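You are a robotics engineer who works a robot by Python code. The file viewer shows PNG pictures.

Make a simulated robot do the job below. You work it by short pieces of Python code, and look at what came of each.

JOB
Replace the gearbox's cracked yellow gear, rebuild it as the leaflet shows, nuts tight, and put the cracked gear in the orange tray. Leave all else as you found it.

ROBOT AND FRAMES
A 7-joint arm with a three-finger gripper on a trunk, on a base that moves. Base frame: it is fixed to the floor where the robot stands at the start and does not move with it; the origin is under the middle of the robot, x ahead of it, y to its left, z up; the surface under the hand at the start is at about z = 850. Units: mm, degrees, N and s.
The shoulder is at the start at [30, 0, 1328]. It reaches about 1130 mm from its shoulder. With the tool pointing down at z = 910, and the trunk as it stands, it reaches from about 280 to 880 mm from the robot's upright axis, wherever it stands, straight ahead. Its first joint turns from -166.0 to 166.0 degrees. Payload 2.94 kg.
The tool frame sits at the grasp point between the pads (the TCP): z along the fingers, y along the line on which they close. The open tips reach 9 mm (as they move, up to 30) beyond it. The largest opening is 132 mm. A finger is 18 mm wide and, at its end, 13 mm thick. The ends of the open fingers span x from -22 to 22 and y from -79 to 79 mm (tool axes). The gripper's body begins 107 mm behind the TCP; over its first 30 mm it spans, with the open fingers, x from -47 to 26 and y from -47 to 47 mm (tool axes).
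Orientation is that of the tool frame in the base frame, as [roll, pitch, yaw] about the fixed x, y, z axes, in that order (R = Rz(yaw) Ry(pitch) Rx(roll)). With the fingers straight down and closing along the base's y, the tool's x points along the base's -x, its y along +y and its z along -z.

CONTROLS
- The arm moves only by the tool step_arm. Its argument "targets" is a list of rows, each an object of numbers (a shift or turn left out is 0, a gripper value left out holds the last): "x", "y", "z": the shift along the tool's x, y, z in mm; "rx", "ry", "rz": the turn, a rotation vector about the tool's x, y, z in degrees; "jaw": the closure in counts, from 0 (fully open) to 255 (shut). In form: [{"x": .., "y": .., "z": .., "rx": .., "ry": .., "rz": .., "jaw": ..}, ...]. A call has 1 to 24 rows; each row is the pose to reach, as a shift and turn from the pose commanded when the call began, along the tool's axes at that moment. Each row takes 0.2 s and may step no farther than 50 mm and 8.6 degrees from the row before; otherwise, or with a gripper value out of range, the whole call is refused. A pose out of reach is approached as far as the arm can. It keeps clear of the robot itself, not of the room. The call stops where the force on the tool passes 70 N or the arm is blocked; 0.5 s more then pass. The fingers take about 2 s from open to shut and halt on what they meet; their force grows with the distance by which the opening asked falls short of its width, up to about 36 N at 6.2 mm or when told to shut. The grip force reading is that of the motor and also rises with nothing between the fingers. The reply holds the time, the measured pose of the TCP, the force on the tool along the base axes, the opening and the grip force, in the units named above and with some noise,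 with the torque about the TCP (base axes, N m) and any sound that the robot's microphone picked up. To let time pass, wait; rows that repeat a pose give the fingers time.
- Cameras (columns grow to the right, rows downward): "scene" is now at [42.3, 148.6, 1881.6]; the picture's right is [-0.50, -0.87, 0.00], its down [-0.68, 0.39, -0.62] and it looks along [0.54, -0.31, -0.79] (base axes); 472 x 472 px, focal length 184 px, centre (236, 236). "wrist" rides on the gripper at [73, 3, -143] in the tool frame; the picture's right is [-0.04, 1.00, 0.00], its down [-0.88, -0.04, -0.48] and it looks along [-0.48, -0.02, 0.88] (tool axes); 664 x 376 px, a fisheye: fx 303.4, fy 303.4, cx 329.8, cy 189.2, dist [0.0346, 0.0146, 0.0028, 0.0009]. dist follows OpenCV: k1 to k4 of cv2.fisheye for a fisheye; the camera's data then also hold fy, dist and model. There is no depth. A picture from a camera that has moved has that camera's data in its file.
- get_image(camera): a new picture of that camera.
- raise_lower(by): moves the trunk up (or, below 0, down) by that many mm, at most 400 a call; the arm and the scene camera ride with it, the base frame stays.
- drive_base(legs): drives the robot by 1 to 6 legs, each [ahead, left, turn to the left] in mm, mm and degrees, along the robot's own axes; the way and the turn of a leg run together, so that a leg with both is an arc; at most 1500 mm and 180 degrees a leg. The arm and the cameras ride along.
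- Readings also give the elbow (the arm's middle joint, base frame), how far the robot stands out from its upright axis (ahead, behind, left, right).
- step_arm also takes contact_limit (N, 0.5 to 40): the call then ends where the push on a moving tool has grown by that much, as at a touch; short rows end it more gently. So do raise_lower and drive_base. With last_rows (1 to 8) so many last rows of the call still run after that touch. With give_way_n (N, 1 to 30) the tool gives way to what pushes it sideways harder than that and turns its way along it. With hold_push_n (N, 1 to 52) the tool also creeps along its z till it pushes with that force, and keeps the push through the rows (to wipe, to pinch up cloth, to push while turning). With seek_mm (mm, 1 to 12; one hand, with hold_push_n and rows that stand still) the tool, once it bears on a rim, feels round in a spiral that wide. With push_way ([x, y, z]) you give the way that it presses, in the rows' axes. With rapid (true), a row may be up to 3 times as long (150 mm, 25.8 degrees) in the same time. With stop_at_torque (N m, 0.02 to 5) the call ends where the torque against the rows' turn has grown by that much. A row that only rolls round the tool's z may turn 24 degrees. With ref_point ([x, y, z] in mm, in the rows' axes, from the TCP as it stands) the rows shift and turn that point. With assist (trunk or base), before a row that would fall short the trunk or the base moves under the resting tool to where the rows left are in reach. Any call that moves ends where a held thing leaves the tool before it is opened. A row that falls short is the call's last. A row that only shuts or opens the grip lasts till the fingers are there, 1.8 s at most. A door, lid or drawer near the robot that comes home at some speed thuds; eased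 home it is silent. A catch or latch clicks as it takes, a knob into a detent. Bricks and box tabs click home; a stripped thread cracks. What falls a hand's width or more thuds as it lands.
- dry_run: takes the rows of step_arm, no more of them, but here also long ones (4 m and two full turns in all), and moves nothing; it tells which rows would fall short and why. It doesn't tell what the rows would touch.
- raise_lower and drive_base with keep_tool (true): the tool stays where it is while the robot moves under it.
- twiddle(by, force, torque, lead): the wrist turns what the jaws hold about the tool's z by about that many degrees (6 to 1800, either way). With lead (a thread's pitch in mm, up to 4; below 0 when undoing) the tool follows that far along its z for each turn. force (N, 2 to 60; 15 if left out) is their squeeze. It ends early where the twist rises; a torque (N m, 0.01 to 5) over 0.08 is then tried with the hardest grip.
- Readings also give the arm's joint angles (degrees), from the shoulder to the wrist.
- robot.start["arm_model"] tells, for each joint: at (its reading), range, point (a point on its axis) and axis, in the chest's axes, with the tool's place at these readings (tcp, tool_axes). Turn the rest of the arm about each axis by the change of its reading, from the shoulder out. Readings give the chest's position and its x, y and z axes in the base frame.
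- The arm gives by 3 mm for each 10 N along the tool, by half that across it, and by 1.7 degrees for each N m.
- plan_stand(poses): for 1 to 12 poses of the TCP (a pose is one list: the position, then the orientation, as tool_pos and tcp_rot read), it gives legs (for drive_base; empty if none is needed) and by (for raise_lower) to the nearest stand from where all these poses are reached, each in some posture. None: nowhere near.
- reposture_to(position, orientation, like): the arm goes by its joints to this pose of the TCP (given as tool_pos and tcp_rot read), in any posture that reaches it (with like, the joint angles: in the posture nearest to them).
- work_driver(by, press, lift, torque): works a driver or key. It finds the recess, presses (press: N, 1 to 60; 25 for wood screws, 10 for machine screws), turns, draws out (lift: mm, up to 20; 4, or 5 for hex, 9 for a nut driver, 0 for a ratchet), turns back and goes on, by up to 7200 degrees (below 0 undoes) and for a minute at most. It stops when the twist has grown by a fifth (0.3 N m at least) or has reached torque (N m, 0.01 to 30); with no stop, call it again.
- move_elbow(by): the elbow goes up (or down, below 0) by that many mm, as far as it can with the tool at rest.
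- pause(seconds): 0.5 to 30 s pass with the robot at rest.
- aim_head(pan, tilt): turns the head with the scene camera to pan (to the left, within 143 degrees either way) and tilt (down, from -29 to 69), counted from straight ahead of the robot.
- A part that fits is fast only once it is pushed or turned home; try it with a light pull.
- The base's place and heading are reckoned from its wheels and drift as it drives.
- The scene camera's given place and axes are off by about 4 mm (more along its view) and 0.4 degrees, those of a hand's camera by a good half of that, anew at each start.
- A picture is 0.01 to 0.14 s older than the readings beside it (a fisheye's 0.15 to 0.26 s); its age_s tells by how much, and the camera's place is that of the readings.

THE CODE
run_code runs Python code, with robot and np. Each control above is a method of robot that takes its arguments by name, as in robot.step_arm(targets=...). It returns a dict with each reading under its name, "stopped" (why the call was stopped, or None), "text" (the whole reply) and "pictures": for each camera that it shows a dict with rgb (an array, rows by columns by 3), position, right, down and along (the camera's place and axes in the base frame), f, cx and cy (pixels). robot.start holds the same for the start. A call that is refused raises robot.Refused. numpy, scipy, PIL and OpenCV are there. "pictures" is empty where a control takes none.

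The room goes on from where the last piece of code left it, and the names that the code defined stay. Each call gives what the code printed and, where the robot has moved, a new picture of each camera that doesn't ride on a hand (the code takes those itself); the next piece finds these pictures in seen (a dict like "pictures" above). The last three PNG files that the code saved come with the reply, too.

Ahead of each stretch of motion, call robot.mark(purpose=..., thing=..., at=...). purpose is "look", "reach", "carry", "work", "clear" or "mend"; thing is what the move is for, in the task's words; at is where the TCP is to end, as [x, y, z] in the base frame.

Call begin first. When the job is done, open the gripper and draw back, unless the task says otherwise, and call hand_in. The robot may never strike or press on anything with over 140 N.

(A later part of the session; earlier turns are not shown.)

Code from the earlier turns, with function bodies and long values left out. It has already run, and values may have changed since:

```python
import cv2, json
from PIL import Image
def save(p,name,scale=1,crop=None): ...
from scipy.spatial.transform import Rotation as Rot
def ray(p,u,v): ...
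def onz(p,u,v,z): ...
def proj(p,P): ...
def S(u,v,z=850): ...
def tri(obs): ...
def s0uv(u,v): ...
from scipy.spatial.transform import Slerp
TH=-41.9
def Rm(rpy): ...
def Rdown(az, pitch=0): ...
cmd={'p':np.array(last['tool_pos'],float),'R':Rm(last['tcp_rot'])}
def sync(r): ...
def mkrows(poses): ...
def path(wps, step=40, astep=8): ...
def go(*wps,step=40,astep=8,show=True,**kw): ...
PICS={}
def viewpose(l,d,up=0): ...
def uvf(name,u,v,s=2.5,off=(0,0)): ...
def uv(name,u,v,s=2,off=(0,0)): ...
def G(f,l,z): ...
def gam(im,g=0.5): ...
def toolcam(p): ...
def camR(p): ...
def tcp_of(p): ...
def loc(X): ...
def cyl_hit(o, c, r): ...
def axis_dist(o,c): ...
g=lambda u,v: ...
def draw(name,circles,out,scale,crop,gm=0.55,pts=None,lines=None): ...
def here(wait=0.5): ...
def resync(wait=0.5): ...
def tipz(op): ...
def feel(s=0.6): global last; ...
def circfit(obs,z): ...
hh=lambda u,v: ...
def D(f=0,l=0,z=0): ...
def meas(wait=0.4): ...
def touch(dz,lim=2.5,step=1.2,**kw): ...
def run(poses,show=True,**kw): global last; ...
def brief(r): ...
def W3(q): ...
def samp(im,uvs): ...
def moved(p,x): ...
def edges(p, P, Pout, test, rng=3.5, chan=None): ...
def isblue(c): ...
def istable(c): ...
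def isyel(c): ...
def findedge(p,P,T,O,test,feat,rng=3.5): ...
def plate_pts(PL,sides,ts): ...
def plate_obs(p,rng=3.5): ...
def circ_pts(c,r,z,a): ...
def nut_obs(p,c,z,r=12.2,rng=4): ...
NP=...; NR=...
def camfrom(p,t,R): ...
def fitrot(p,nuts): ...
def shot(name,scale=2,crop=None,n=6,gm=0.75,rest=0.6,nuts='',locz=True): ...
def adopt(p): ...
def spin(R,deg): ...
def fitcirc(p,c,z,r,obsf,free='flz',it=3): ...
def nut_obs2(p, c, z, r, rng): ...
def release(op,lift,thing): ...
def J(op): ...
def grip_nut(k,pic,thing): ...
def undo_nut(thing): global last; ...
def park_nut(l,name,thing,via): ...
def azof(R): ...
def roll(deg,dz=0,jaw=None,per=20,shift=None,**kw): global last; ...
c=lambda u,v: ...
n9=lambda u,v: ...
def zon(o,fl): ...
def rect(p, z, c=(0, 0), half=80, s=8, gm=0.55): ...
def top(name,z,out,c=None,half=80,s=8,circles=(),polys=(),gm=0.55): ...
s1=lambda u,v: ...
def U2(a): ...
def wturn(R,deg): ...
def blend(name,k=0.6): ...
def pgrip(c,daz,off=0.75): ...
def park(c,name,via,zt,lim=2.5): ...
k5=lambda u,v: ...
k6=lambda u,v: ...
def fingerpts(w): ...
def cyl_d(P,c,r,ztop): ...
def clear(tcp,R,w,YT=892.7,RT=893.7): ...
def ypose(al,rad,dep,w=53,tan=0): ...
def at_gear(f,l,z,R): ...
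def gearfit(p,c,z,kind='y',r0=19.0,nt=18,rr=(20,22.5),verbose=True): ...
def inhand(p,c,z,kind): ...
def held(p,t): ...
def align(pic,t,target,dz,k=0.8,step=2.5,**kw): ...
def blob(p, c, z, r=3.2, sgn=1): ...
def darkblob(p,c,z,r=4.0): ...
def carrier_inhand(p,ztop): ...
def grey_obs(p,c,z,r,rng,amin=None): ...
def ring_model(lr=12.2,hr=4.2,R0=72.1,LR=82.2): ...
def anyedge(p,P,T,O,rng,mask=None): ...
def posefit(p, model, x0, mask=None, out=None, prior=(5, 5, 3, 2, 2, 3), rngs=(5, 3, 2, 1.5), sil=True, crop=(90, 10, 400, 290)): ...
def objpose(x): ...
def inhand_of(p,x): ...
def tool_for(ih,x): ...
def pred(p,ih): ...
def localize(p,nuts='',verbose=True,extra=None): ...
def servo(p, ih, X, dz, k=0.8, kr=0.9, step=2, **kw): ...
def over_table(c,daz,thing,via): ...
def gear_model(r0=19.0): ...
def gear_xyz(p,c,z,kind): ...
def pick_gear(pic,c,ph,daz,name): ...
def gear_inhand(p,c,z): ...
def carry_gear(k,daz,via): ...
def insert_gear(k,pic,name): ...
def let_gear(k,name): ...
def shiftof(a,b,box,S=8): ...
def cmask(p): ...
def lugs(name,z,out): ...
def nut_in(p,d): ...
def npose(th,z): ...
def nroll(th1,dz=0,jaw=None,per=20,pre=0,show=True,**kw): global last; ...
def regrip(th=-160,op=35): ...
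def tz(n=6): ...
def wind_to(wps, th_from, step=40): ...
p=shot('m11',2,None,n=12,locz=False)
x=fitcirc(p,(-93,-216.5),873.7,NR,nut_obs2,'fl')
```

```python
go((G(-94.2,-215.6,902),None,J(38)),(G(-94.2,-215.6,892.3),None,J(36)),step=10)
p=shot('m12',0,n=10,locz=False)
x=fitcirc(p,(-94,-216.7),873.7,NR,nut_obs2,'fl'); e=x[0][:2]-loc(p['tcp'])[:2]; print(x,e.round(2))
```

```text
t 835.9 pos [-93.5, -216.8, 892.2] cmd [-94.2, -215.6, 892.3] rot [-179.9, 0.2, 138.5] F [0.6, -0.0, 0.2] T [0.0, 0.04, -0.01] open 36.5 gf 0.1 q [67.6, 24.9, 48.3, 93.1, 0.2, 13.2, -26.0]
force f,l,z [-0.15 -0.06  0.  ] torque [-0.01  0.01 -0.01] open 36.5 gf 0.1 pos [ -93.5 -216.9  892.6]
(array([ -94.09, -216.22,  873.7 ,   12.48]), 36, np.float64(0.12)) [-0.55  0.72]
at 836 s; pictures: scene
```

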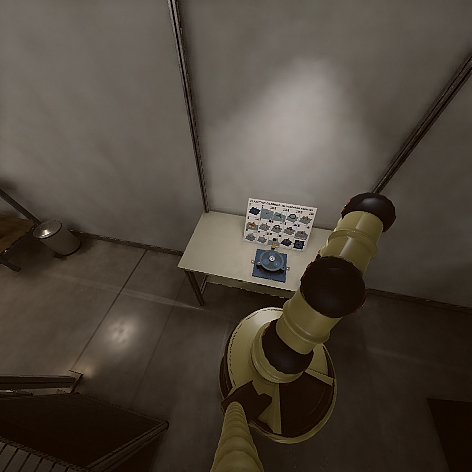

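```python
go((None,None,255),show=False)
p=shot('m13',0,n=8,locz=False,rest=0.5); dn=loc(p['tcp'])[2]-873.7; nut_in(p,dn); print(dn)
k='L'
robot.mark(purpose='carry',thing='brass nut',at=G(*NP[k],966).round().tolist())
go((G(-94,-215,920),None,None,15),(G(-85,-175,972),None),(G(-65,-80,995),None),(G(-41,62,997),None),(G(-39.2,73.3,990),None),(G(-39.2,73.3,977),None,None,7),step=38)
p=shot('m14',4,(220,40,450,260),n=12); x=nut_in(p,dn); print('err',(x[:2]-NP[k]).round(2))
```

```text
force f,l,z [-0.16 -0.02  0.25] torque [-0.01  0.    0.  ] open 25.5 gf 35.8 pos [ -93.7 -217.9  893.5]
  nut [ -94.43 -217.61  873.7 ] 32 0.2 in hand (f,l) [-0.77  0.24]
19.799999999999955
t 841.1 pos [-39.2, 70.8, 978.9] cmd [-39.2, 73.3, 977.0] rot [-179.9, 0.2, 138.5] F [0.6, -0.2, -0.7] T [-0.02, -0.03, 0.01] open 25.5 gf 36.1 q [31.5, 16.7, 43.8, 97.0, -0.3, 22.1, 10.5]
force f,l,z [ 0.02 -0.33 -0.88] torque [-0.02 -0.02  0.  ] open 25.5 gf 36.2 pos [-39.3  70.6 978.9]
  loc: corr [-1.   -0.47 -0.1   0.05  0.08  0.09] n [22  0  2 24] med 0.07 TCP [-40.53  70.21 978.68] cmd [-39.2  73.3 977. ]
  nut [-41.27  70.3  958.88] 34 0.21 in hand (f,l) [-0.74  0.09]
err [-1.19 -2.73]
at 842 s; pictures: scene, m14.png
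```

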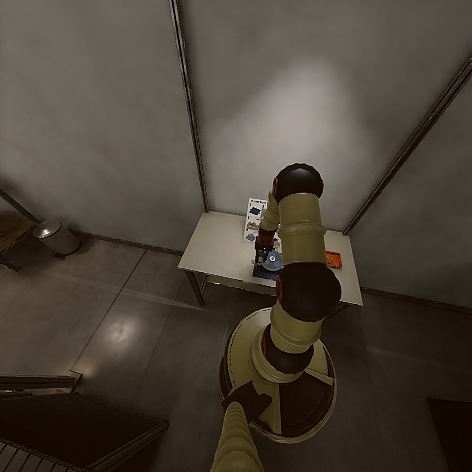

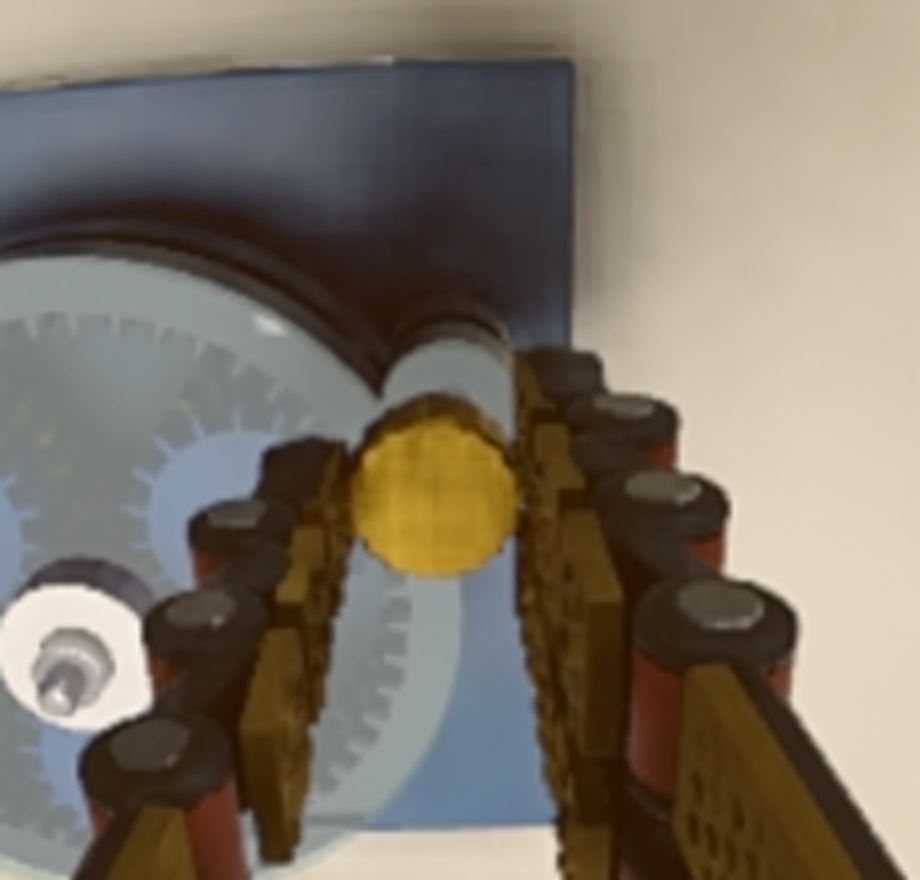

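```python
dn=19.5; TG=np.array([-39.95,72.65])
go((D(1.3,1.6,-1.8),None),(D(1.3,1.6,-3.6),None),step=2.5)
p=shot('m15',0,n=12); x=nut_in(p,dn); print('err',(x[:2]-TG).round(2))
```

```text
t 842.6 pos [-38.2, 74.7, 973.6] cmd [-37.9, 74.9, 973.4] rot [-179.8, 0.2, 138.5] F [0.5, 0.3, -1.2] T [-0.02, -0.03, 0.01] open 25.5 gf 35.7 q [31.2, 17.5, 43.9, 96.5, -0.4, 21.8, 11.0]
force f,l,z [-0.06 -0.52 -0.81] torque [-0.   -0.01 -0.04] open 25.5 gf 36.1 pos [-38.2  74.7 973.9]
  loc: corr [-0.61 -1.33  0.22 -0.01  0.11  0.12] n [22  0  0 23] med 0.09 TCP [-38.96  73.35 974.02] cmd [-37.9  74.9 973.4]
  nut [-39.87  73.45 954.52] 34 0.25 in hand (f,l) [-0.91  0.1 ]
err [0.08 0.8 ]
at 843 s; pictures: scene
```

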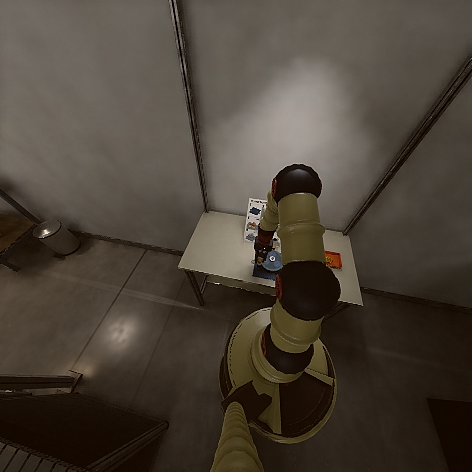

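```python
go((D(0,-0.8,-0.5),None),(D(0,-0.8,-10),None),step=1.1,contact_limit=3)
p=shot('m16',0,n=12); x=nut_in(p,dn); print('err',(x[:2]-TG).round(2))
```

```text
t 844.2 pos [-38.7, 73.3, 972.8] cmd [-37.9, 74.1, 972.8] rot [-179.9, 0.1, 138.5] F [-0.6, 0.8, 0.9] T [0.0, 0.06, 0.03] open 25.5 gf 36.4 q [31.4, 17.6, 43.9, 96.3, -0.1, 21.9, 10.5]
  >> stopped in row 3: the force on the tool changed by as much as was asked; the commanded pose now lies on the row's line, as far along as the tool got
force f,l,z [-0.98  0.63 -0.17] torque [ 0.    0.04 -0.01] open 25.5 gf 35.4 pos [-38.7  73.3 972.8]
  loc: corr [ 0.12 -0.99  0.74  0.04  0.05  0.08] n [22  0  0 23] med 0.13 TCP [-38.76  72.37 973.47] cmd [-37.9  74.1 972.8]
  nut [-39.71  72.48 953.97] 36 0.24 in hand (f,l) [-0.95  0.11]
err [ 0.24 -0.17]
at 845 s; pictures: scene
```

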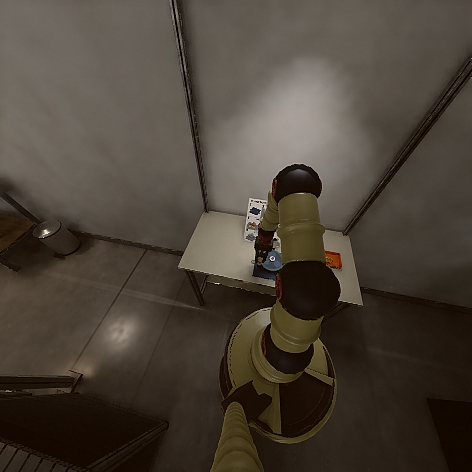

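```python
go((D(-0.65,0.25,0.2),None),step=1.5,show=False)
go((D(0,0,-9),None),step=1.1,contact_limit=3)
p=shot('m17',0,n=12); x=nut_in(p,20); print('err',(x[:2]-TG).round(2))
```

```text
t 846.2 pos [-38.7, 73.7, 972.0] cmd [-38.5, 74.4, 972.0] rot [180.0, 0.1, 138.5] F [-1.5, 1.9, -0.9] T [0.03, 0.08, 0.0] open 25.5 gf 35.6 q [31.4, 17.6, 43.9, 96.3, 0.0, 21.9, 10.3]
  >> stopped in row 3: the force on the tool changed by as much as was asked; the commanded pose now lies on the row's line, as far along as the tool got
force f,l,z [-1.71  1.31 -1.51] torque [0.05 0.09 0.01] open 25.5 gf 36.0 pos [-38.7  73.7 972.1]
  loc: corr [-0.11 -1.34  0.65 -0.03  0.08  0.11] n [22  0  0 23] med 0.1 TCP [-38.91  72.3  972.7 ] cmd [-38.55  74.35 972.  ]
  nut [-39.64  72.41 952.7 ] 36 0.23 in hand (f,l) [-0.73  0.11]
err [ 0.31 -0.24]
at 847 s; pictures: scene
```

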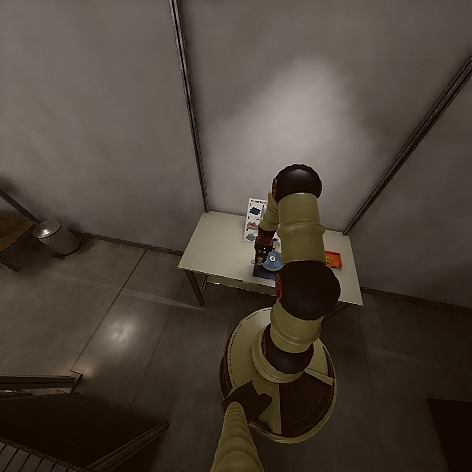

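```python
go((D(-0.6,0.45,-0.3),None),(D(-0.6,0.45,-8),None),step=1.1,contact_limit=4)
p=shot('m18',0,n=12); x=nut_in(p,20); print('err',(x[:2]-TG).round(2))
```

```text
t 849.0 pos [-40.5, 73.1, 968.0] cmd [-39.1, 74.8, 968.0] rot [-179.9, 0.2, 138.5] F [-1.5, 0.8, -0.5] T [-0.02, 0.01, 0.02] open 25.5 gf 36.3 q [31.3, 18.0, 44.2, 96.1, -0.3, 21.3, 10.8]
  >> stopped in row 8: the force on the tool changed by as much as was asked; the commanded pose now lies on the row's line, as far along as the tool got
force f,l,z [-1.26  0.98 -0.79] torque [ 0.01  0.01 -0.03] open 25.5 gf 35.6 pos [-40.5  73.1 968. ]
  loc: corr [ 0.24 -0.27  0.4   0.02  0.02  0.04] n [21  0  0 22] med 0.09 TCP [-40.34  72.94 968.37] cmd [-39.15  74.8  968.  ]
  nut [-41.03  73.1  948.37] 35 0.22 in hand (f,l) [-0.69  0.16]
err [-1.08  0.45]
at 850 s; pictures: scene
```

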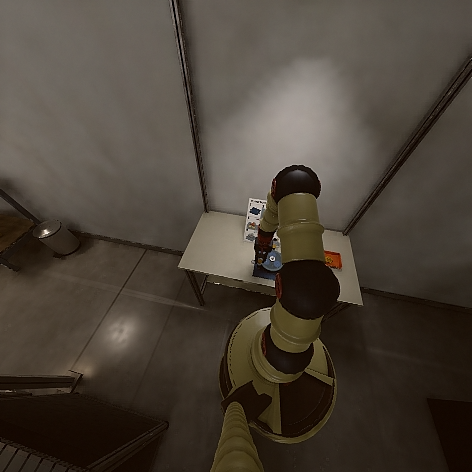

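```python
robot.mark(purpose='work',thing='brass nut',at=G(*NP['L'],962).round().tolist())
NUT=dict(C=np.array([-40.8,75.4]),d=np.array([1.45,-0.5]),th=0.,z=967.0,tot=0.)
go((npose(0,967.0),None),show=False)
r,a=nroll(150,dz=-0.6,per=16,stop_at_torque=0.12); NUT['tot']+=a
feel(0.5)
p=shot('m19',0,n=8,rest=0,locz=False)
```

```text
t 852.3 pos [-42.7, 73.9, 968.1] cmd [-42.3, 75.1, 966.4] rot [-179.9, 0.2, -11.5] F [-2.6, -2.1, 5.6] T [-0.06, -0.03, 0.05] open 25.5 gf 36.0 q [31.3, 17.8, 44.8, 95.8, 0.2, 21.7, 160.4]
force f,l,z [-1.5  -2.12  4.52] torque [0.   0.   0.01] open 25.5 gf 36.6 pos [-42.7  73.9 968.1]
at 853 s; pictures: scene
```

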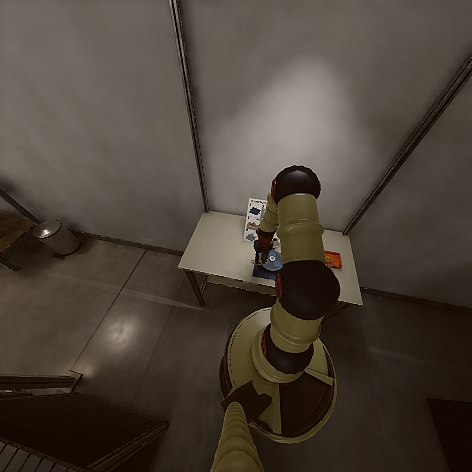

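```python
NUT['C']=NUT['C']+[-0.2,-0.3]
go((None,None,J(35)),show=False); nroll(-165,per=23.5,show=False); go((None,None,255))
NUT['z']-=0.6
r,a=nroll(150,dz=-1.1,per=18,stop_at_torque=0.12); NUT['tot']+=a
feel(0.5)
p=shot('m20',0,n=8,rest=0,locz=False)
def cmpnut(n1,n2):
    a,b=PICS[n1]['rgb'],PICS[n2]['rgb']
    for nm,box in dict(ringlug=(316,112,342,128),coverlug=(314,126,344,136),flange=(316,136,340,146),nuttop=(314,174,342,190)).items(): print(nm,shiftof(a,b,box))
    Image.fromarray(np.hstack([cv2.resize(gam(x,.7)[105:195,295:365],None,fx=10,fy=10,interpolation=cv2.INTER_CUBIC) for x in (a,b)])).save('cmp.png')
cmpnut('m19','m20')
```

```text
t 858.1 pos [-43.7, 75.1, 965.1] cmd [-42.3, 76.0, 966.4] rot [179.7, 0.2, -56.6] F [-1.8, -0.3, 2.0] T [-0.01, 0.02, -0.03] open 26.2 gf 33.7 q [31.0, 18.2, 44.3, 96.2, -0.3, 21.4, -153.7]
  >> mean force: [-0.87, 0.31, 0.93]
t 862.1 pos [-43.9, 73.3, 965.4] cmd [-42.5, 74.8, 964.7] rot [180.0, 0.1, -11.8] F [-0.2, -0.6, 4.2] T [0.01, -0.04, 0.0] open 26.2 gf 35.7 q [31.3, 17.8, 45.0, 95.8, -0.1, 21.2, 161.0]
force f,l,z [ 0.06 -0.35  4.5 ] torque [-0.02 -0.05  0.03] open 26.2 gf 36.0 pos [-43.9  73.3 965.4]
ringlug (array([-0.125,  0.125]), 0.96)
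coverlug (array([-0.125,  0.125]), 0.99)
flange (array([-1.   , -0.625]), 0.96)
nuttop (array([-0.75,  0.25]), 0.98)
at 863 s; pictures: scene, cmp.png
```

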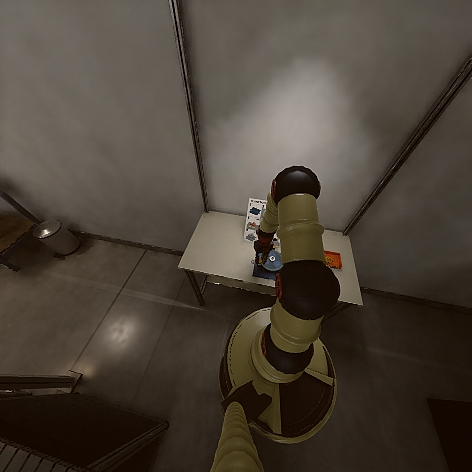

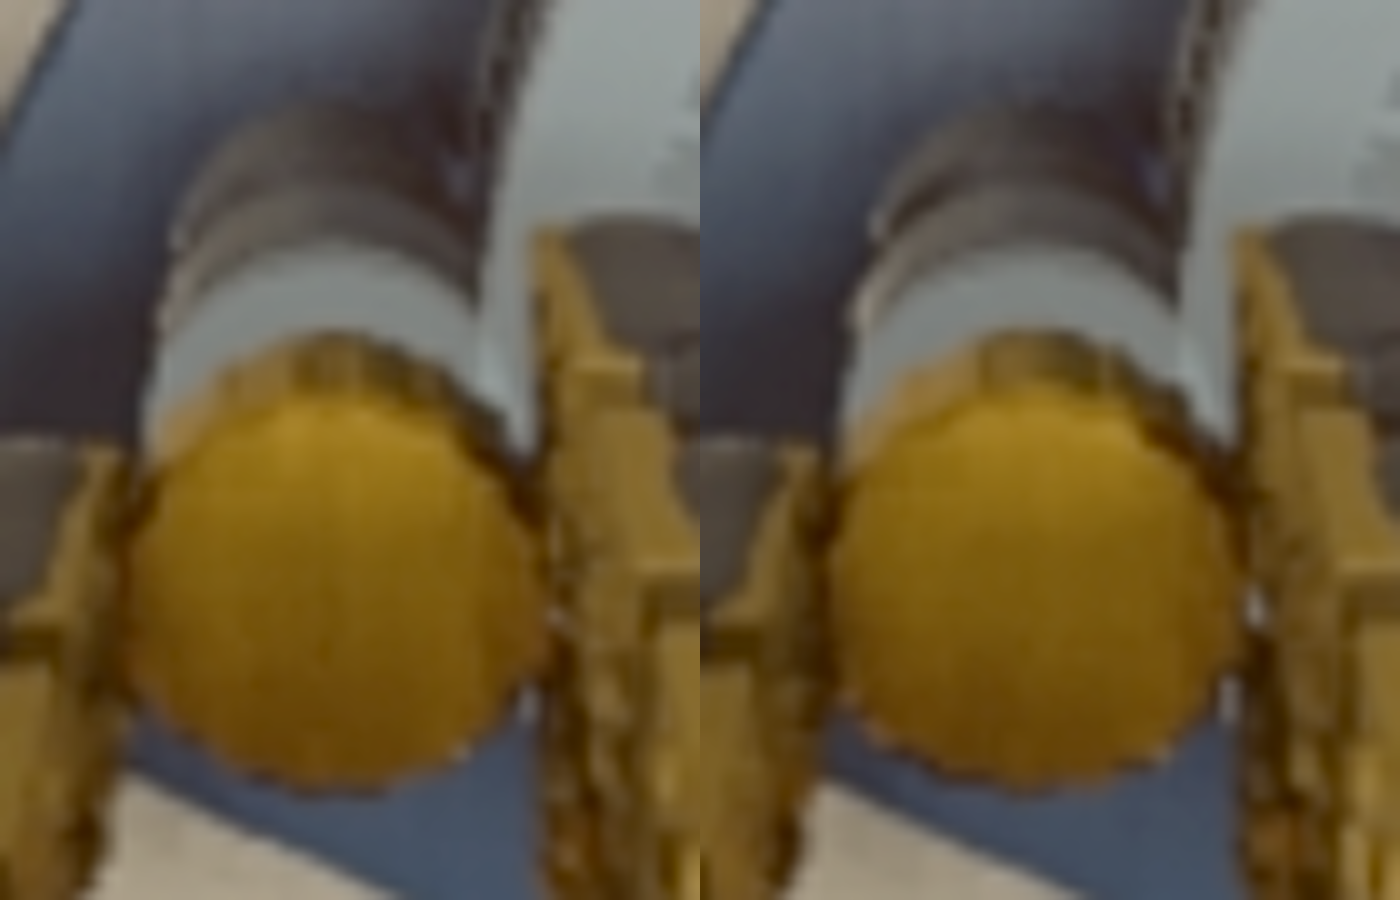

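```python
for n,k in (('m8','B'),('m9','B'),('m10','B'),('m19','L'),('m20','L')):
    p=PICS[n]; q=localize(camfrom(p,*p['read']),verbose=True); PICS[n+'q']=q
Image.fromarray(np.hstack([top(n+'q',947,None,c=np.array(NP[k]),half=22,s=11,circles=[(NP[k],NR)],gm=0.8) for n,k in (('m8','B'),('m10','B'),('m19','L'),('m20','L'))])).save('cmp.png')
Image.fromarray(np.hstack([top(n+'q',920,None,c=np.array(NP[k]),half=22,s=11,circles=[(NP[k],12.2)],gm=0.8) for n,k in (('m8','B'),('m10','B'),('m19','L'),('m20','L'))])).save('cmp2.png')
save(gam(PICS['m20']['rgb'],.7),'m20.png',2,None)
```

```text
loc: corr [-0.   -0.35  0.29 -0.01  0.    0.02] n [ 0  0 47 15] med 0.1 TCP [ 82.28   0.59 964.6 ] cmd [-42.51  74.81 964.7 ]
  loc: corr [-0.   -0.5   0.2  -0.01  0.01 -0.01] n [ 0  0 47 15] med 0.06 TCP [ 82.76   0.67 961.81] cmd [-42.51  74.81 964.7 ]
  loc: corr [-0.01 -1.41 -0.06 -0.03 -0.    0.1 ] n [ 0  0 47 12] med 0.08 TCP [ 82.87   0.95 960.43] cmd [-42.51  74.81 964.7 ]
  loc: corr [ 1.8  -1.8  -1.17  0.06 -0.02  0.03] n [19 15 27 22] med 0.07 TCP [-40.9   72.21 966.93] cmd [-42.51  74.81 964.7 ]
  loc: corr [ 2.36 -1.74 -0.75  0.07 -0.02  0.05] n [17 15 24 22] med 0.08 TCP [-41.58  71.69 964.65] cmd [-42.51  74.81 964.7 ]
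at 863 s; pictures: cmp.png, cmp2.png, m20.png
```

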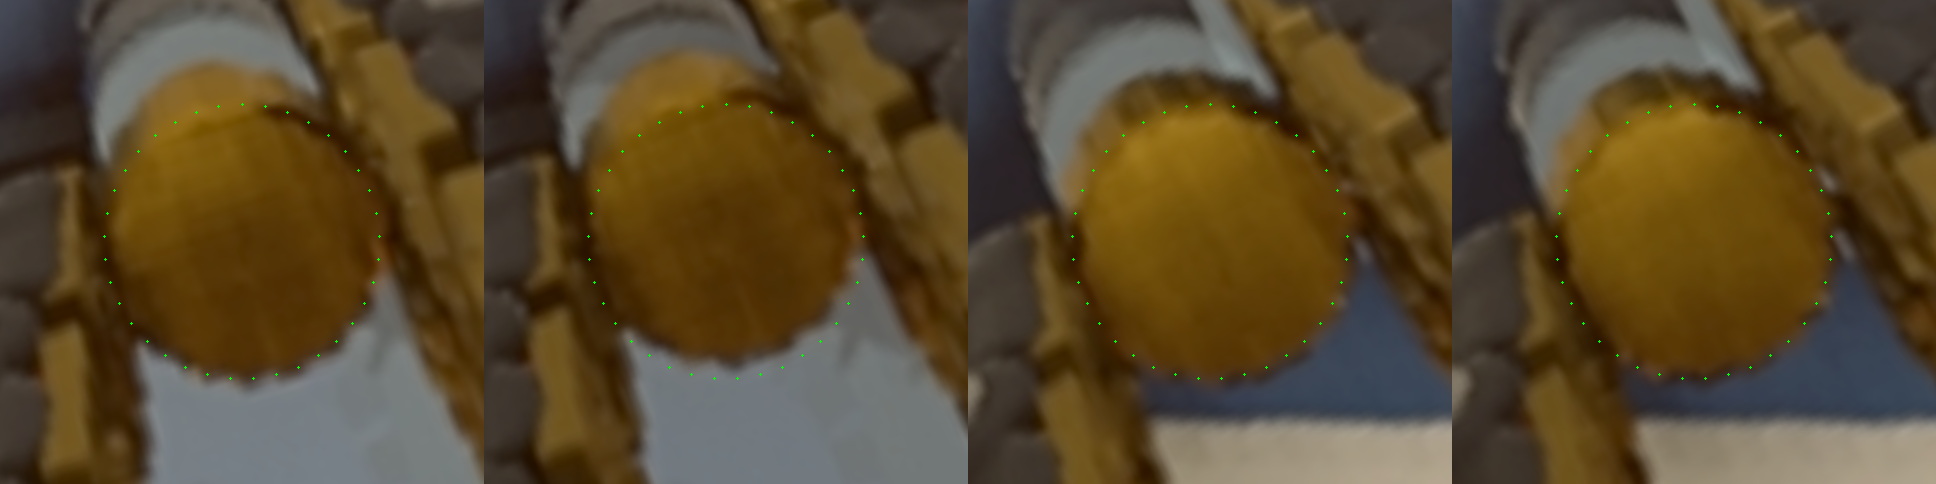

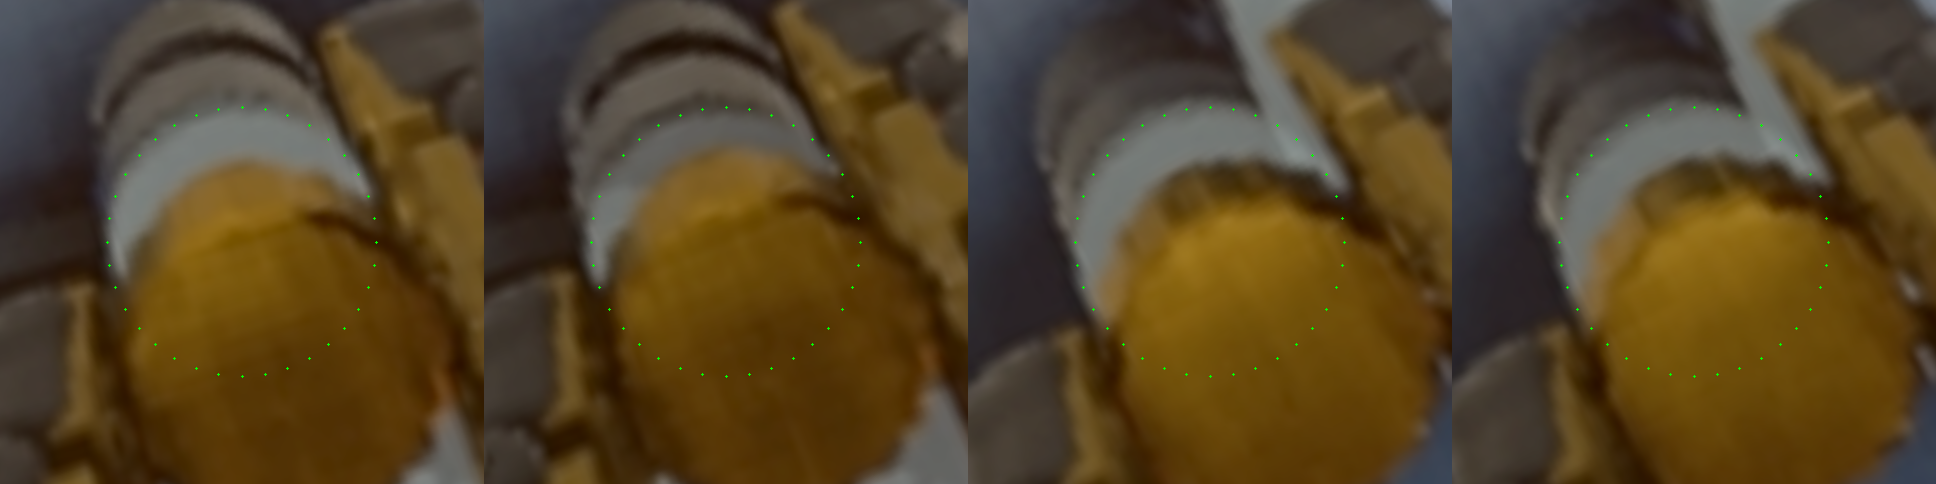

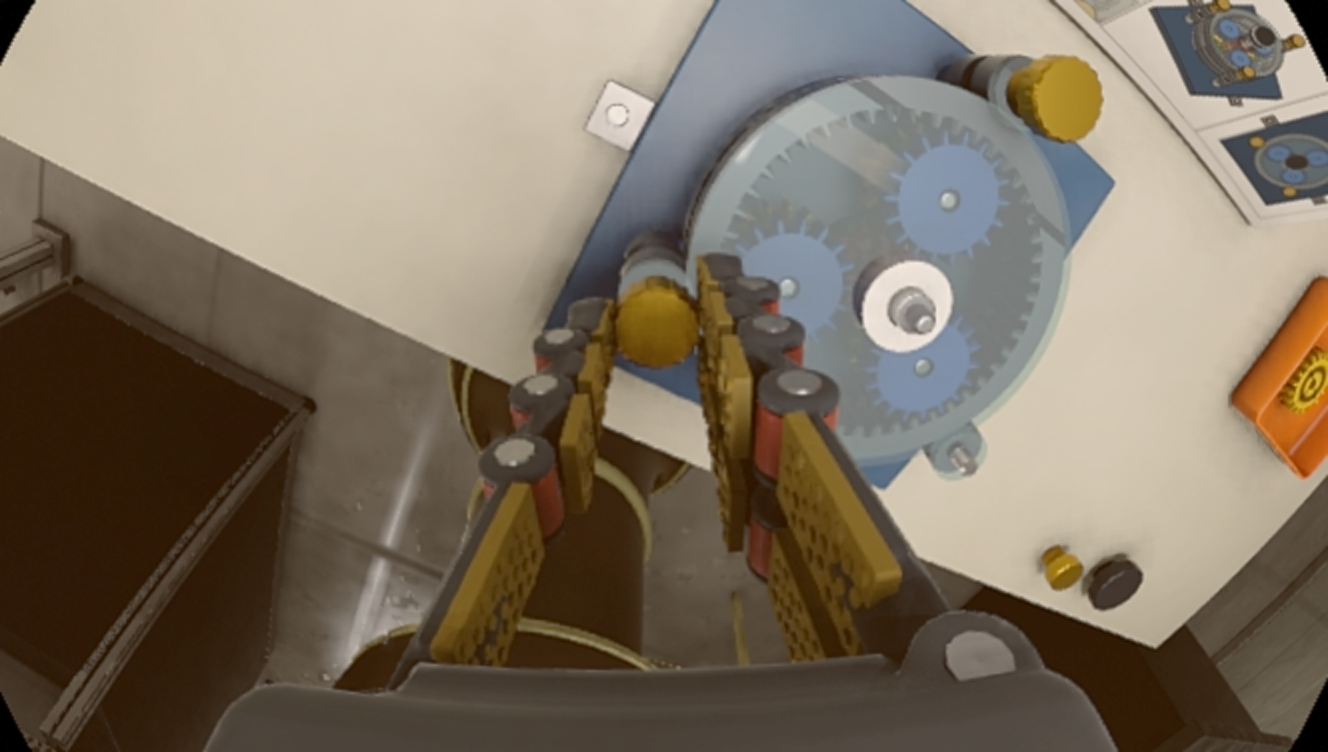

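```python
NUT['C']=NUT['C']+[0.5,0.2]; NUT['z']=965.6
go((npose(NUT['th'],NUT['z']),None,J(35)),show=False); nroll(-165,per=23.5,show=False); go((None,None,255))
NUT['z']-=0.4
r,a=nroll(150,dz=-1.1,per=18,stop_at_torque=0.12); NUT['tot']+=a
feel(0.5)
p=shot('m21',0,n=10,rest=0,locz=True)
cmpnut('m20','m21')
Image.fromarray(np.hstack([top(n,947,None,c=np.array(NP['L']),half=22,s=11,circles=[(NP['L'],NR)],gm=0.8) for n in ('m19q','m20q','m21')])).save('cmp2.png')
```

```text
t 867.8 pos [-42.6, 74.4, 964.3] cmd [-41.8, 76.2, 965.6] rot [179.7, 0.0, -56.6] F [0.8, 2.2, 0.0] T [0.03, -0.0, -0.04] open 25.6 gf 33.0 q [31.1, 18.6, 43.8, 96.5, -0.5, 20.9, -153.6]
  >> mean force: [0.61, 0.2, -0.19]
t 871.9 pos [-42.4, 72.8, 962.9] cmd [-42.0, 75.0, 964.1] rot [-179.9, 0.0, -11.7] F [2.4, -1.0, 0.0] T [-0.02, -0.08, 0.05] open 25.6 gf 36.0 q [31.2, 18.1, 44.9, 96.0, 0.1, 20.8, 160.7]
force f,l,z [ 2.61 -1.18  0.15] torque [-0.   -0.06  0.01] open 25.6 gf 35.7 pos [-42.4  72.8 962.9]
  loc: corr [ 1.95 -0.47  0.08  0.04 -0.03  0.06] n [18 15 26 22] med 0.09 TCP [-40.45  72.35 962.95] cmd [-42.01  75.01 964.1 ]
ringlug (array([0.125, 2.375]), 0.93)
coverlug (array([0.125, 2.625]), 0.98)
flange (array([-0.625,  2.   ]), 0.97)
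nuttop (array([0.5  , 2.375]), 0.99)
at 872 s; pictures: scene, cmp.png, cmp2.png
```

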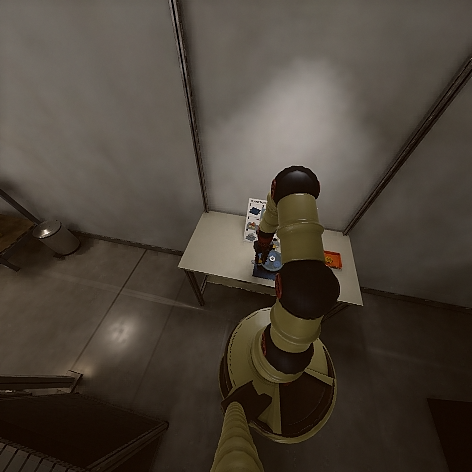

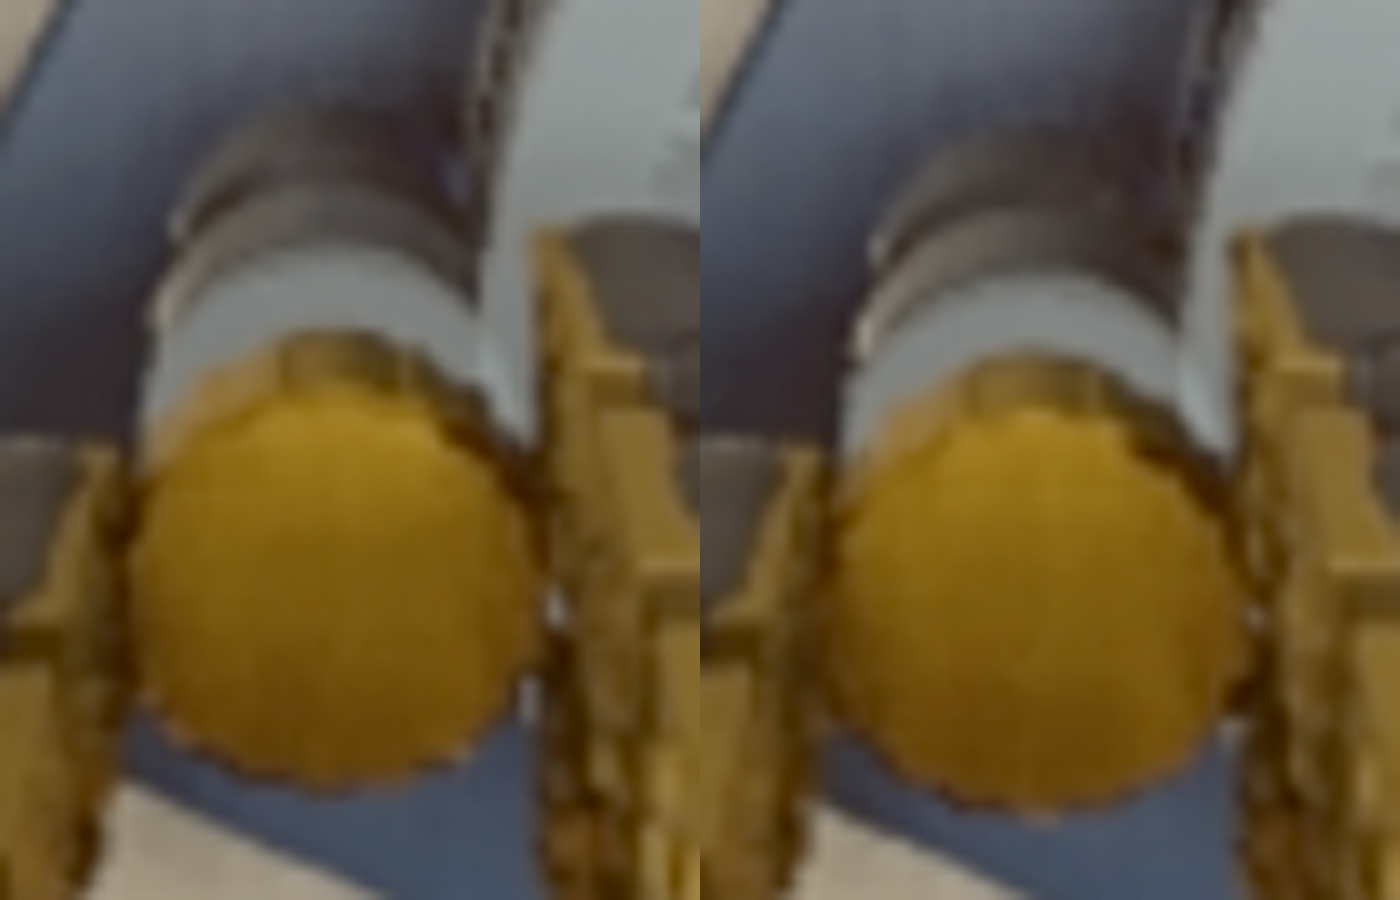

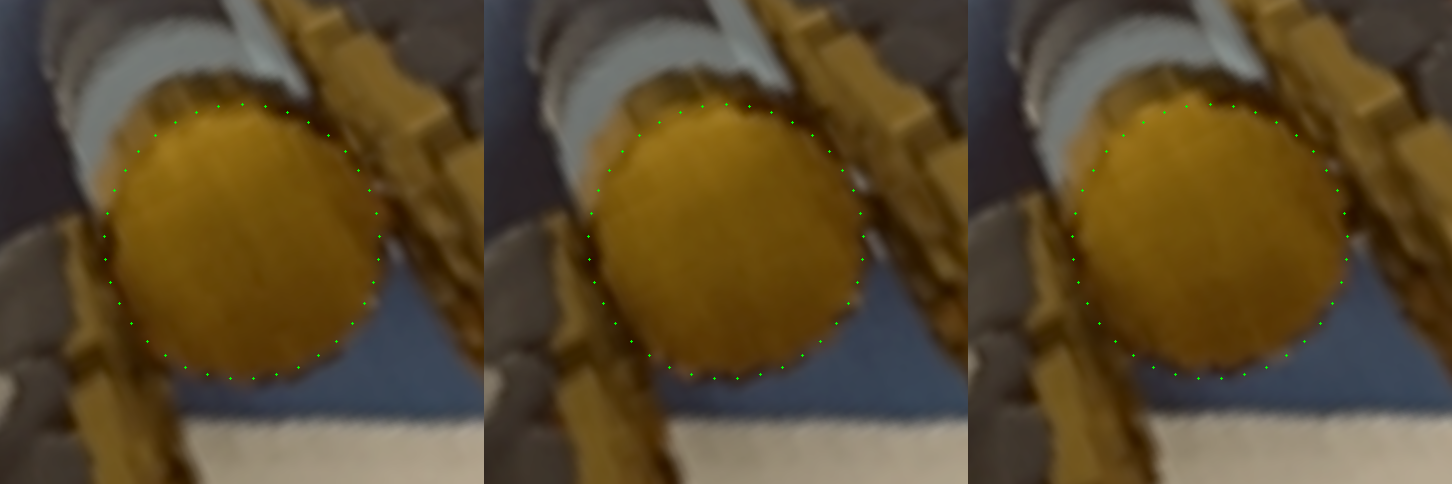

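```python
NUT['C']=NUT['C']+[0.2,-0.1]
regrip(-165)
r,a=nroll(150,dz=-1.1,per=18,stop_at_torque=0.12); NUT['tot']+=a
if not r['stopped']:
    go((None,None,J(35)),show=False); nroll(-165,per=23.5,show=False); go((None,None,J(22.6)),show=False)
    r,a=nroll(150,dz=-1.1,per=15,stop_at_torque=0.1); NUT['tot']+=a
feel(0.5); print(NUT)
p=shot('m22',0,n=10,rest=0,locz=True)
Image.fromarray(np.hstack([top(n,943.3,None,c=np.array(NP[k]),half=22,s=11,circles=[(NP[k],NR)],gm=0.8) for n,k in (('m10q','B'),('m21','L'),('m22','L'))])).save('cmp2.png')
```

```text
turned 297.9
t 882.1 pos [-42.1, 73.4, 963.0] cmd [-42.1, 73.4, 963.0] rot [-179.9, -0.1, 5.2] F [-0.8, 1.3, 1.2] T [0.02, -0.08, -0.12] open 25.7 gf 35.4 q [31.3, 18.2, 44.9, 95.6, 0.5, 21.0, 143.4]
  >> stopped in row 18: the torque grew by the amount asked; the commanded pose is now the measured one
force f,l,z [-1.12  1.47 -0.31] torque [ 0.03 -0.03 -0.07] open 25.7 gf 35.7 pos [-42.1  73.4 963. ]
{'C': array([-40.3,  75.2]), 'd': array([ 1.45, -0.5 ]), 'th': np.float64(132.89999999999998), 'z': np.float64(963.0597142857143), 'tot': np.float64(1077.9)}
  loc: corr [ 2.37  0.04 -0.62 -0.01 -0.03 -0.  ] n [33 21  0 10] med 0.04 TCP [-39.68  73.52 962.34] cmd [-42.12  73.45 963.  ]
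at 883 s; pictures: scene, cmp2.png
```

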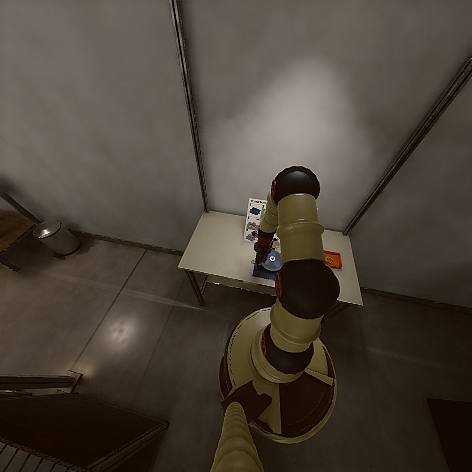

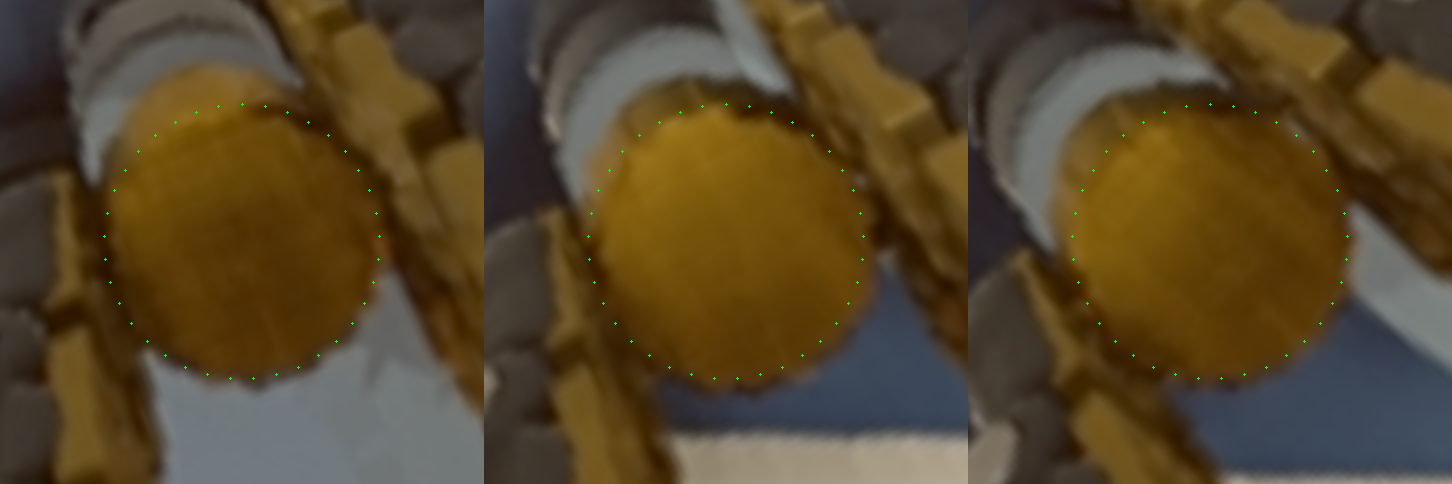

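```python
def tighten(goal=0.29,maxdeg=24,stepd=4):
    done=0
    while done<maxdeg:
        r=roll(stepd,per=1.0,stop_at_torque=0.42); done+=stepd
        if r['stopped'] or r['ft_torque'][2]>=goal or r['joint angles'][6]>165: break
    return r
r=tighten()
```

```text
t 883.7 pos [-42.1, 73.4, 963.0] cmd [-42.1, 73.4, 963.0] rot [-179.9, 0.0, 1.8] F [1.3, -0.1, -0.1] T [0.06, -0.04, 0.14] open 25.7 gf 35.0 q [31.3, 18.2, 44.9, 95.7, 0.4, 20.9, 147.1]
t 884.8 pos [-42.1, 73.4, 963.0] cmd [-42.1, 73.4, 963.0] rot [-179.9, 0.1, -2.3] F [-0.9, 1.0, 1.7] T [-0.01, -0.01, 0.21] open 25.7 gf 35.1 q [31.3, 18.3, 44.9, 95.6, 0.5, 21.0, 151.1]
t 885.8 pos [-42.1, 73.4, 963.0] cmd [-42.1, 73.4, 963.0] rot [-179.8, 0.0, -6.2] F [-1.7, 0.6, 0.7] T [0.0, -0.05, 0.21] open 25.7 gf 35.8 q [31.3, 18.3, 44.9, 95.6, 0.4, 21.0, 154.9]
t 886.8 pos [-42.0, 73.5, 963.0] cmd [-42.1, 73.4, 963.0] rot [-179.9, 0.0, -10.0] F [1.2, 0.0, 0.2] T [0.01, -0.07, 0.26] open 25.7 gf 35.9 q [31.2, 18.3, 44.9, 95.7, 0.3, 20.9, 158.9]
t 887.8 pos [-42.0, 73.5, 963.0] cmd [-42.1, 73.4, 963.0] rot [-179.9, 0.1, -14.0] F [1.6, 1.5, 1.7] T [0.06, 0.01, 0.31] open 25.7 gf 35.7 q [31.3, 18.2, 44.9, 95.7, 0.3, 20.9, 162.7]
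at 888 s; pictures: scene
```

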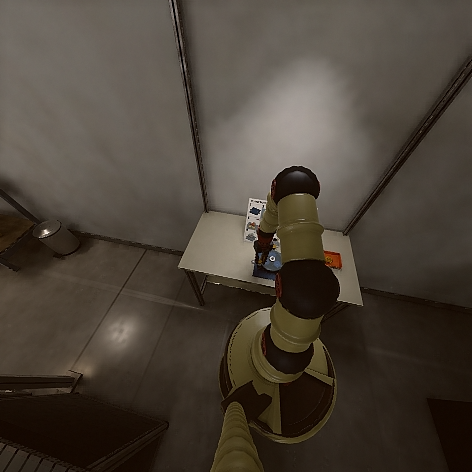

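```python
robot.mark(purpose='clear',thing='brass nut',at=D(z=26).round().tolist())
go((None,None,J(42)),show=False)
go((D(z=26),spin(cmd['R'],-16.5)),astep=8.4,show=False)
robot.mark(purpose='reach',thing='brass nut',at=G(-95,-269.5,892).round().tolist())
run(wind_to([G(-50,30,995),G(-88,-220,975),G(-95,-268,950),G(-95,-268.5,935)],0)+[(G(-95,-268.5,922),Rdown(TH),None),(G(-95,-268.5,912),Rdown(TH),None)])
p=shot('m23',2,None,n=12,locz=False)
x=fitcirc(p,(-95,-269.5),873.7,NR,nut_obs2,'fl'); print(x,(x[0][:2]-loc(p['tcp'])[:2]).round(2))
```

```text
t 893.8 pos [-92.8, -267.0, 910.2] cmd [-95.0, -268.5, 912.0] rot [179.7, 0.0, 138.2] F [0.4, -0.0, -0.7] T [0.02, 0.01, -0.03] open 42.5 gf 0.0 q [72.9, 25.0, 46.3, 91.0, 0.5, 17.8, -31.2]
force f,l,z [ 0.15  0.12 -0.03] torque [-0.03  0.   -0.03] open 42.5 gf 0.0 pos [ -92.6 -267.   910.7]
(array([ -97.13, -270.04,  873.7 ,   12.48]), 36, np.float64(0.07)) [-4.56 -3.06]
at 894 s; pictures: scene, m23.png
```

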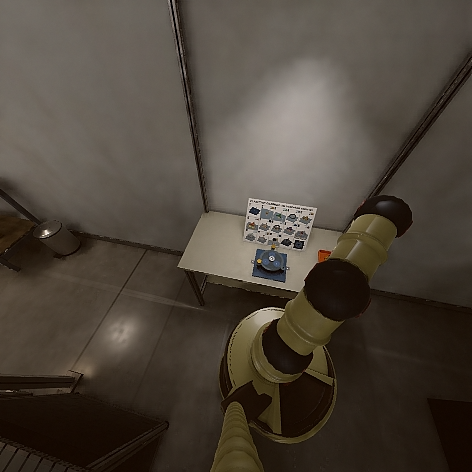

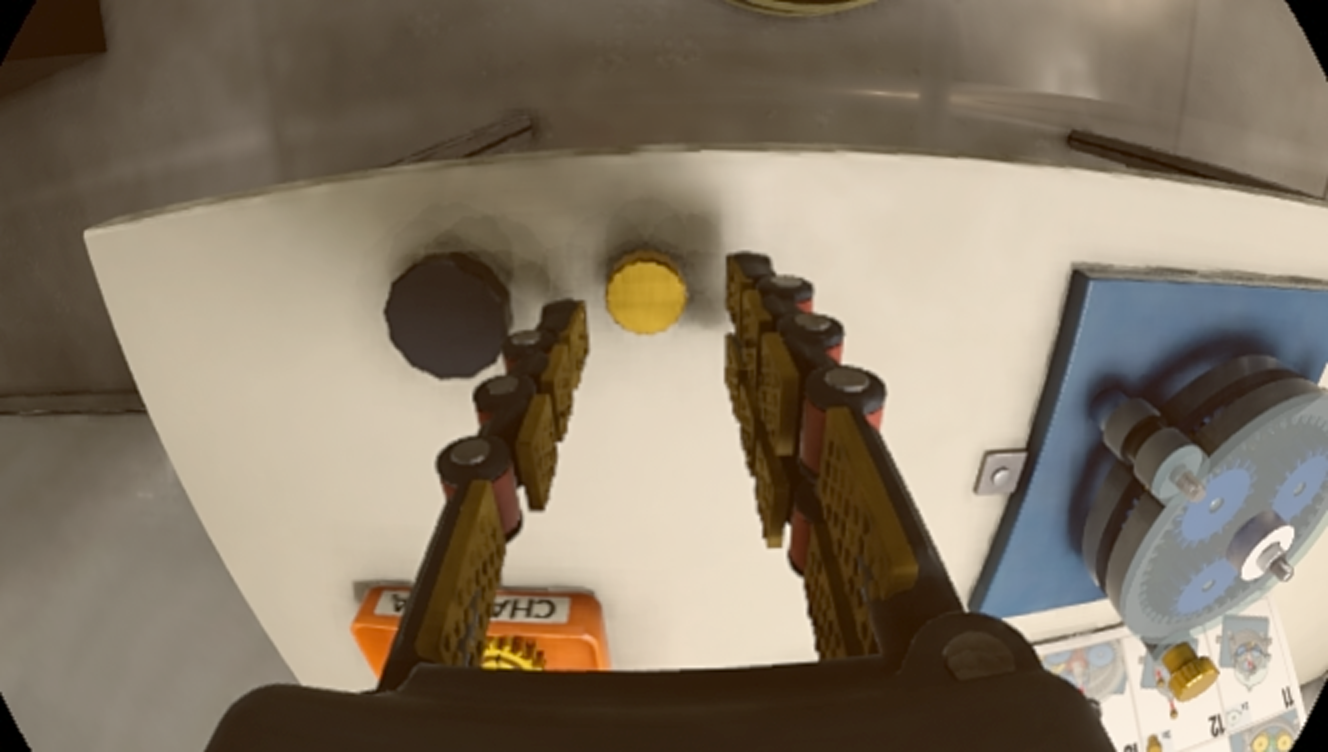

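```python
go((G(-97.2,-270,903),None,J(38)),(G(-97.2,-270,892.3),None,J(36)),step=10)
p=shot('m24',0,n=10,locz=False)
x=fitcirc(p,(-97,-270),873.7,NR,nut_obs2,'fl'); e=x[0][:2]-loc(p['tcp'])[:2]; print(x,e.round(2))
```

```text
t 895.6 pos [-95.5, -268.0, 892.4] cmd [-97.2, -270.0, 892.3] rot [-179.7, -0.2, 138.2] F [0.8, -0.3, -1.0] T [0.01, -0.0, 0.02] open 36.8 gf 0.1 q [73.0, 27.1, 47.0, 89.7, -1.1, 15.9, -29.8]
force f,l,z [-0.24  0.06  0.42] torque [-0.03  0.03  0.02] open 36.8 gf 0.1 pos [ -95.3 -268.   892.5]
(array([ -96.18, -268.97,  873.7 ,   12.48]), 36, np.float64(0.21)) [-0.87 -1.  ]
at 896 s; pictures: scene
```

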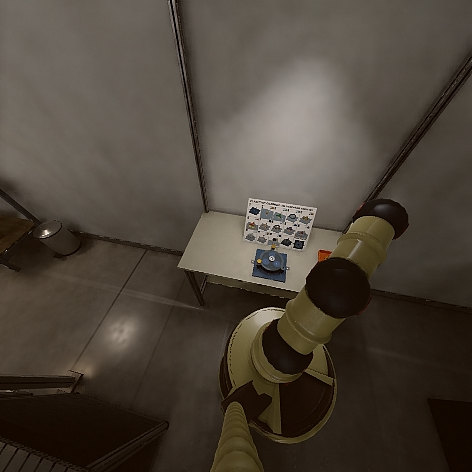

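```python
go((D(-0.4,-0.6,0),None,J(33)),(None,None,255),show=False)
p=shot('m25',0,n=8,locz=False,rest=0.5); dn=loc(p['tcp'])[2]-873.7; nut_in(p,dn); print(dn)
k='R'; TG=np.array([-41.0,-69.55])
robot.mark(purpose='carry',thing='brass nut',at=G(*NP[k],966).round().tolist())
go((G(-97,-270,920),None,None,15),(G(-82,-215,972),None),(G(-45,-85,992),None),(G(-40,-68.5,988),None),(G(-40,-68.5,977),None,None,7),step=38)
p=shot('m26',4,(220,40,450,260),n=12); x=nut_in(p,dn); print('err',(x[:2]-TG).round(2))
```

```text
force f,l,z [-0.06 -0.14  0.03] torque [0.01 0.02 0.  ] open 25.5 gf 36.0 pos [ -95.3 -269.   891.9]
  nut [ -96.07 -268.87  873.7 ] 31 0.24 in hand (f,l) [-0.77  0.16]
18.199999999999932
t 900.8 pos [-40.3, -66.9, 975.0] cmd [-40.0, -68.5, 977.0] rot [-179.7, 0.0, 138.1] F [-0.6, 0.1, -1.0] T [0.01, 0.01, 0.0] open 25.5 gf 35.8 q [48.1, 16.4, 44.6, 97.1, -0.5, 21.6, -5.4]
force f,l,z [-0.03  0.02 -0.45] torque [ 0.    0.01 -0.02] open 25.5 gf 35.5 pos [-39.5 -68.6 974.6]
  loc: corr [-0.46  0.93 -0.25  0.    0.02  0.11] n [22  0 24 22] med 0.08 TCP [-39.97 -67.57 974.33] cmd [-40.  -68.5 977. ]
  nut [-40.6  -67.66 956.13] 29 0.22 in hand (f,l) [-0.63 -0.09]
err [0.4  1.89]
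at 901 s; pictures: scene, m26.png
```

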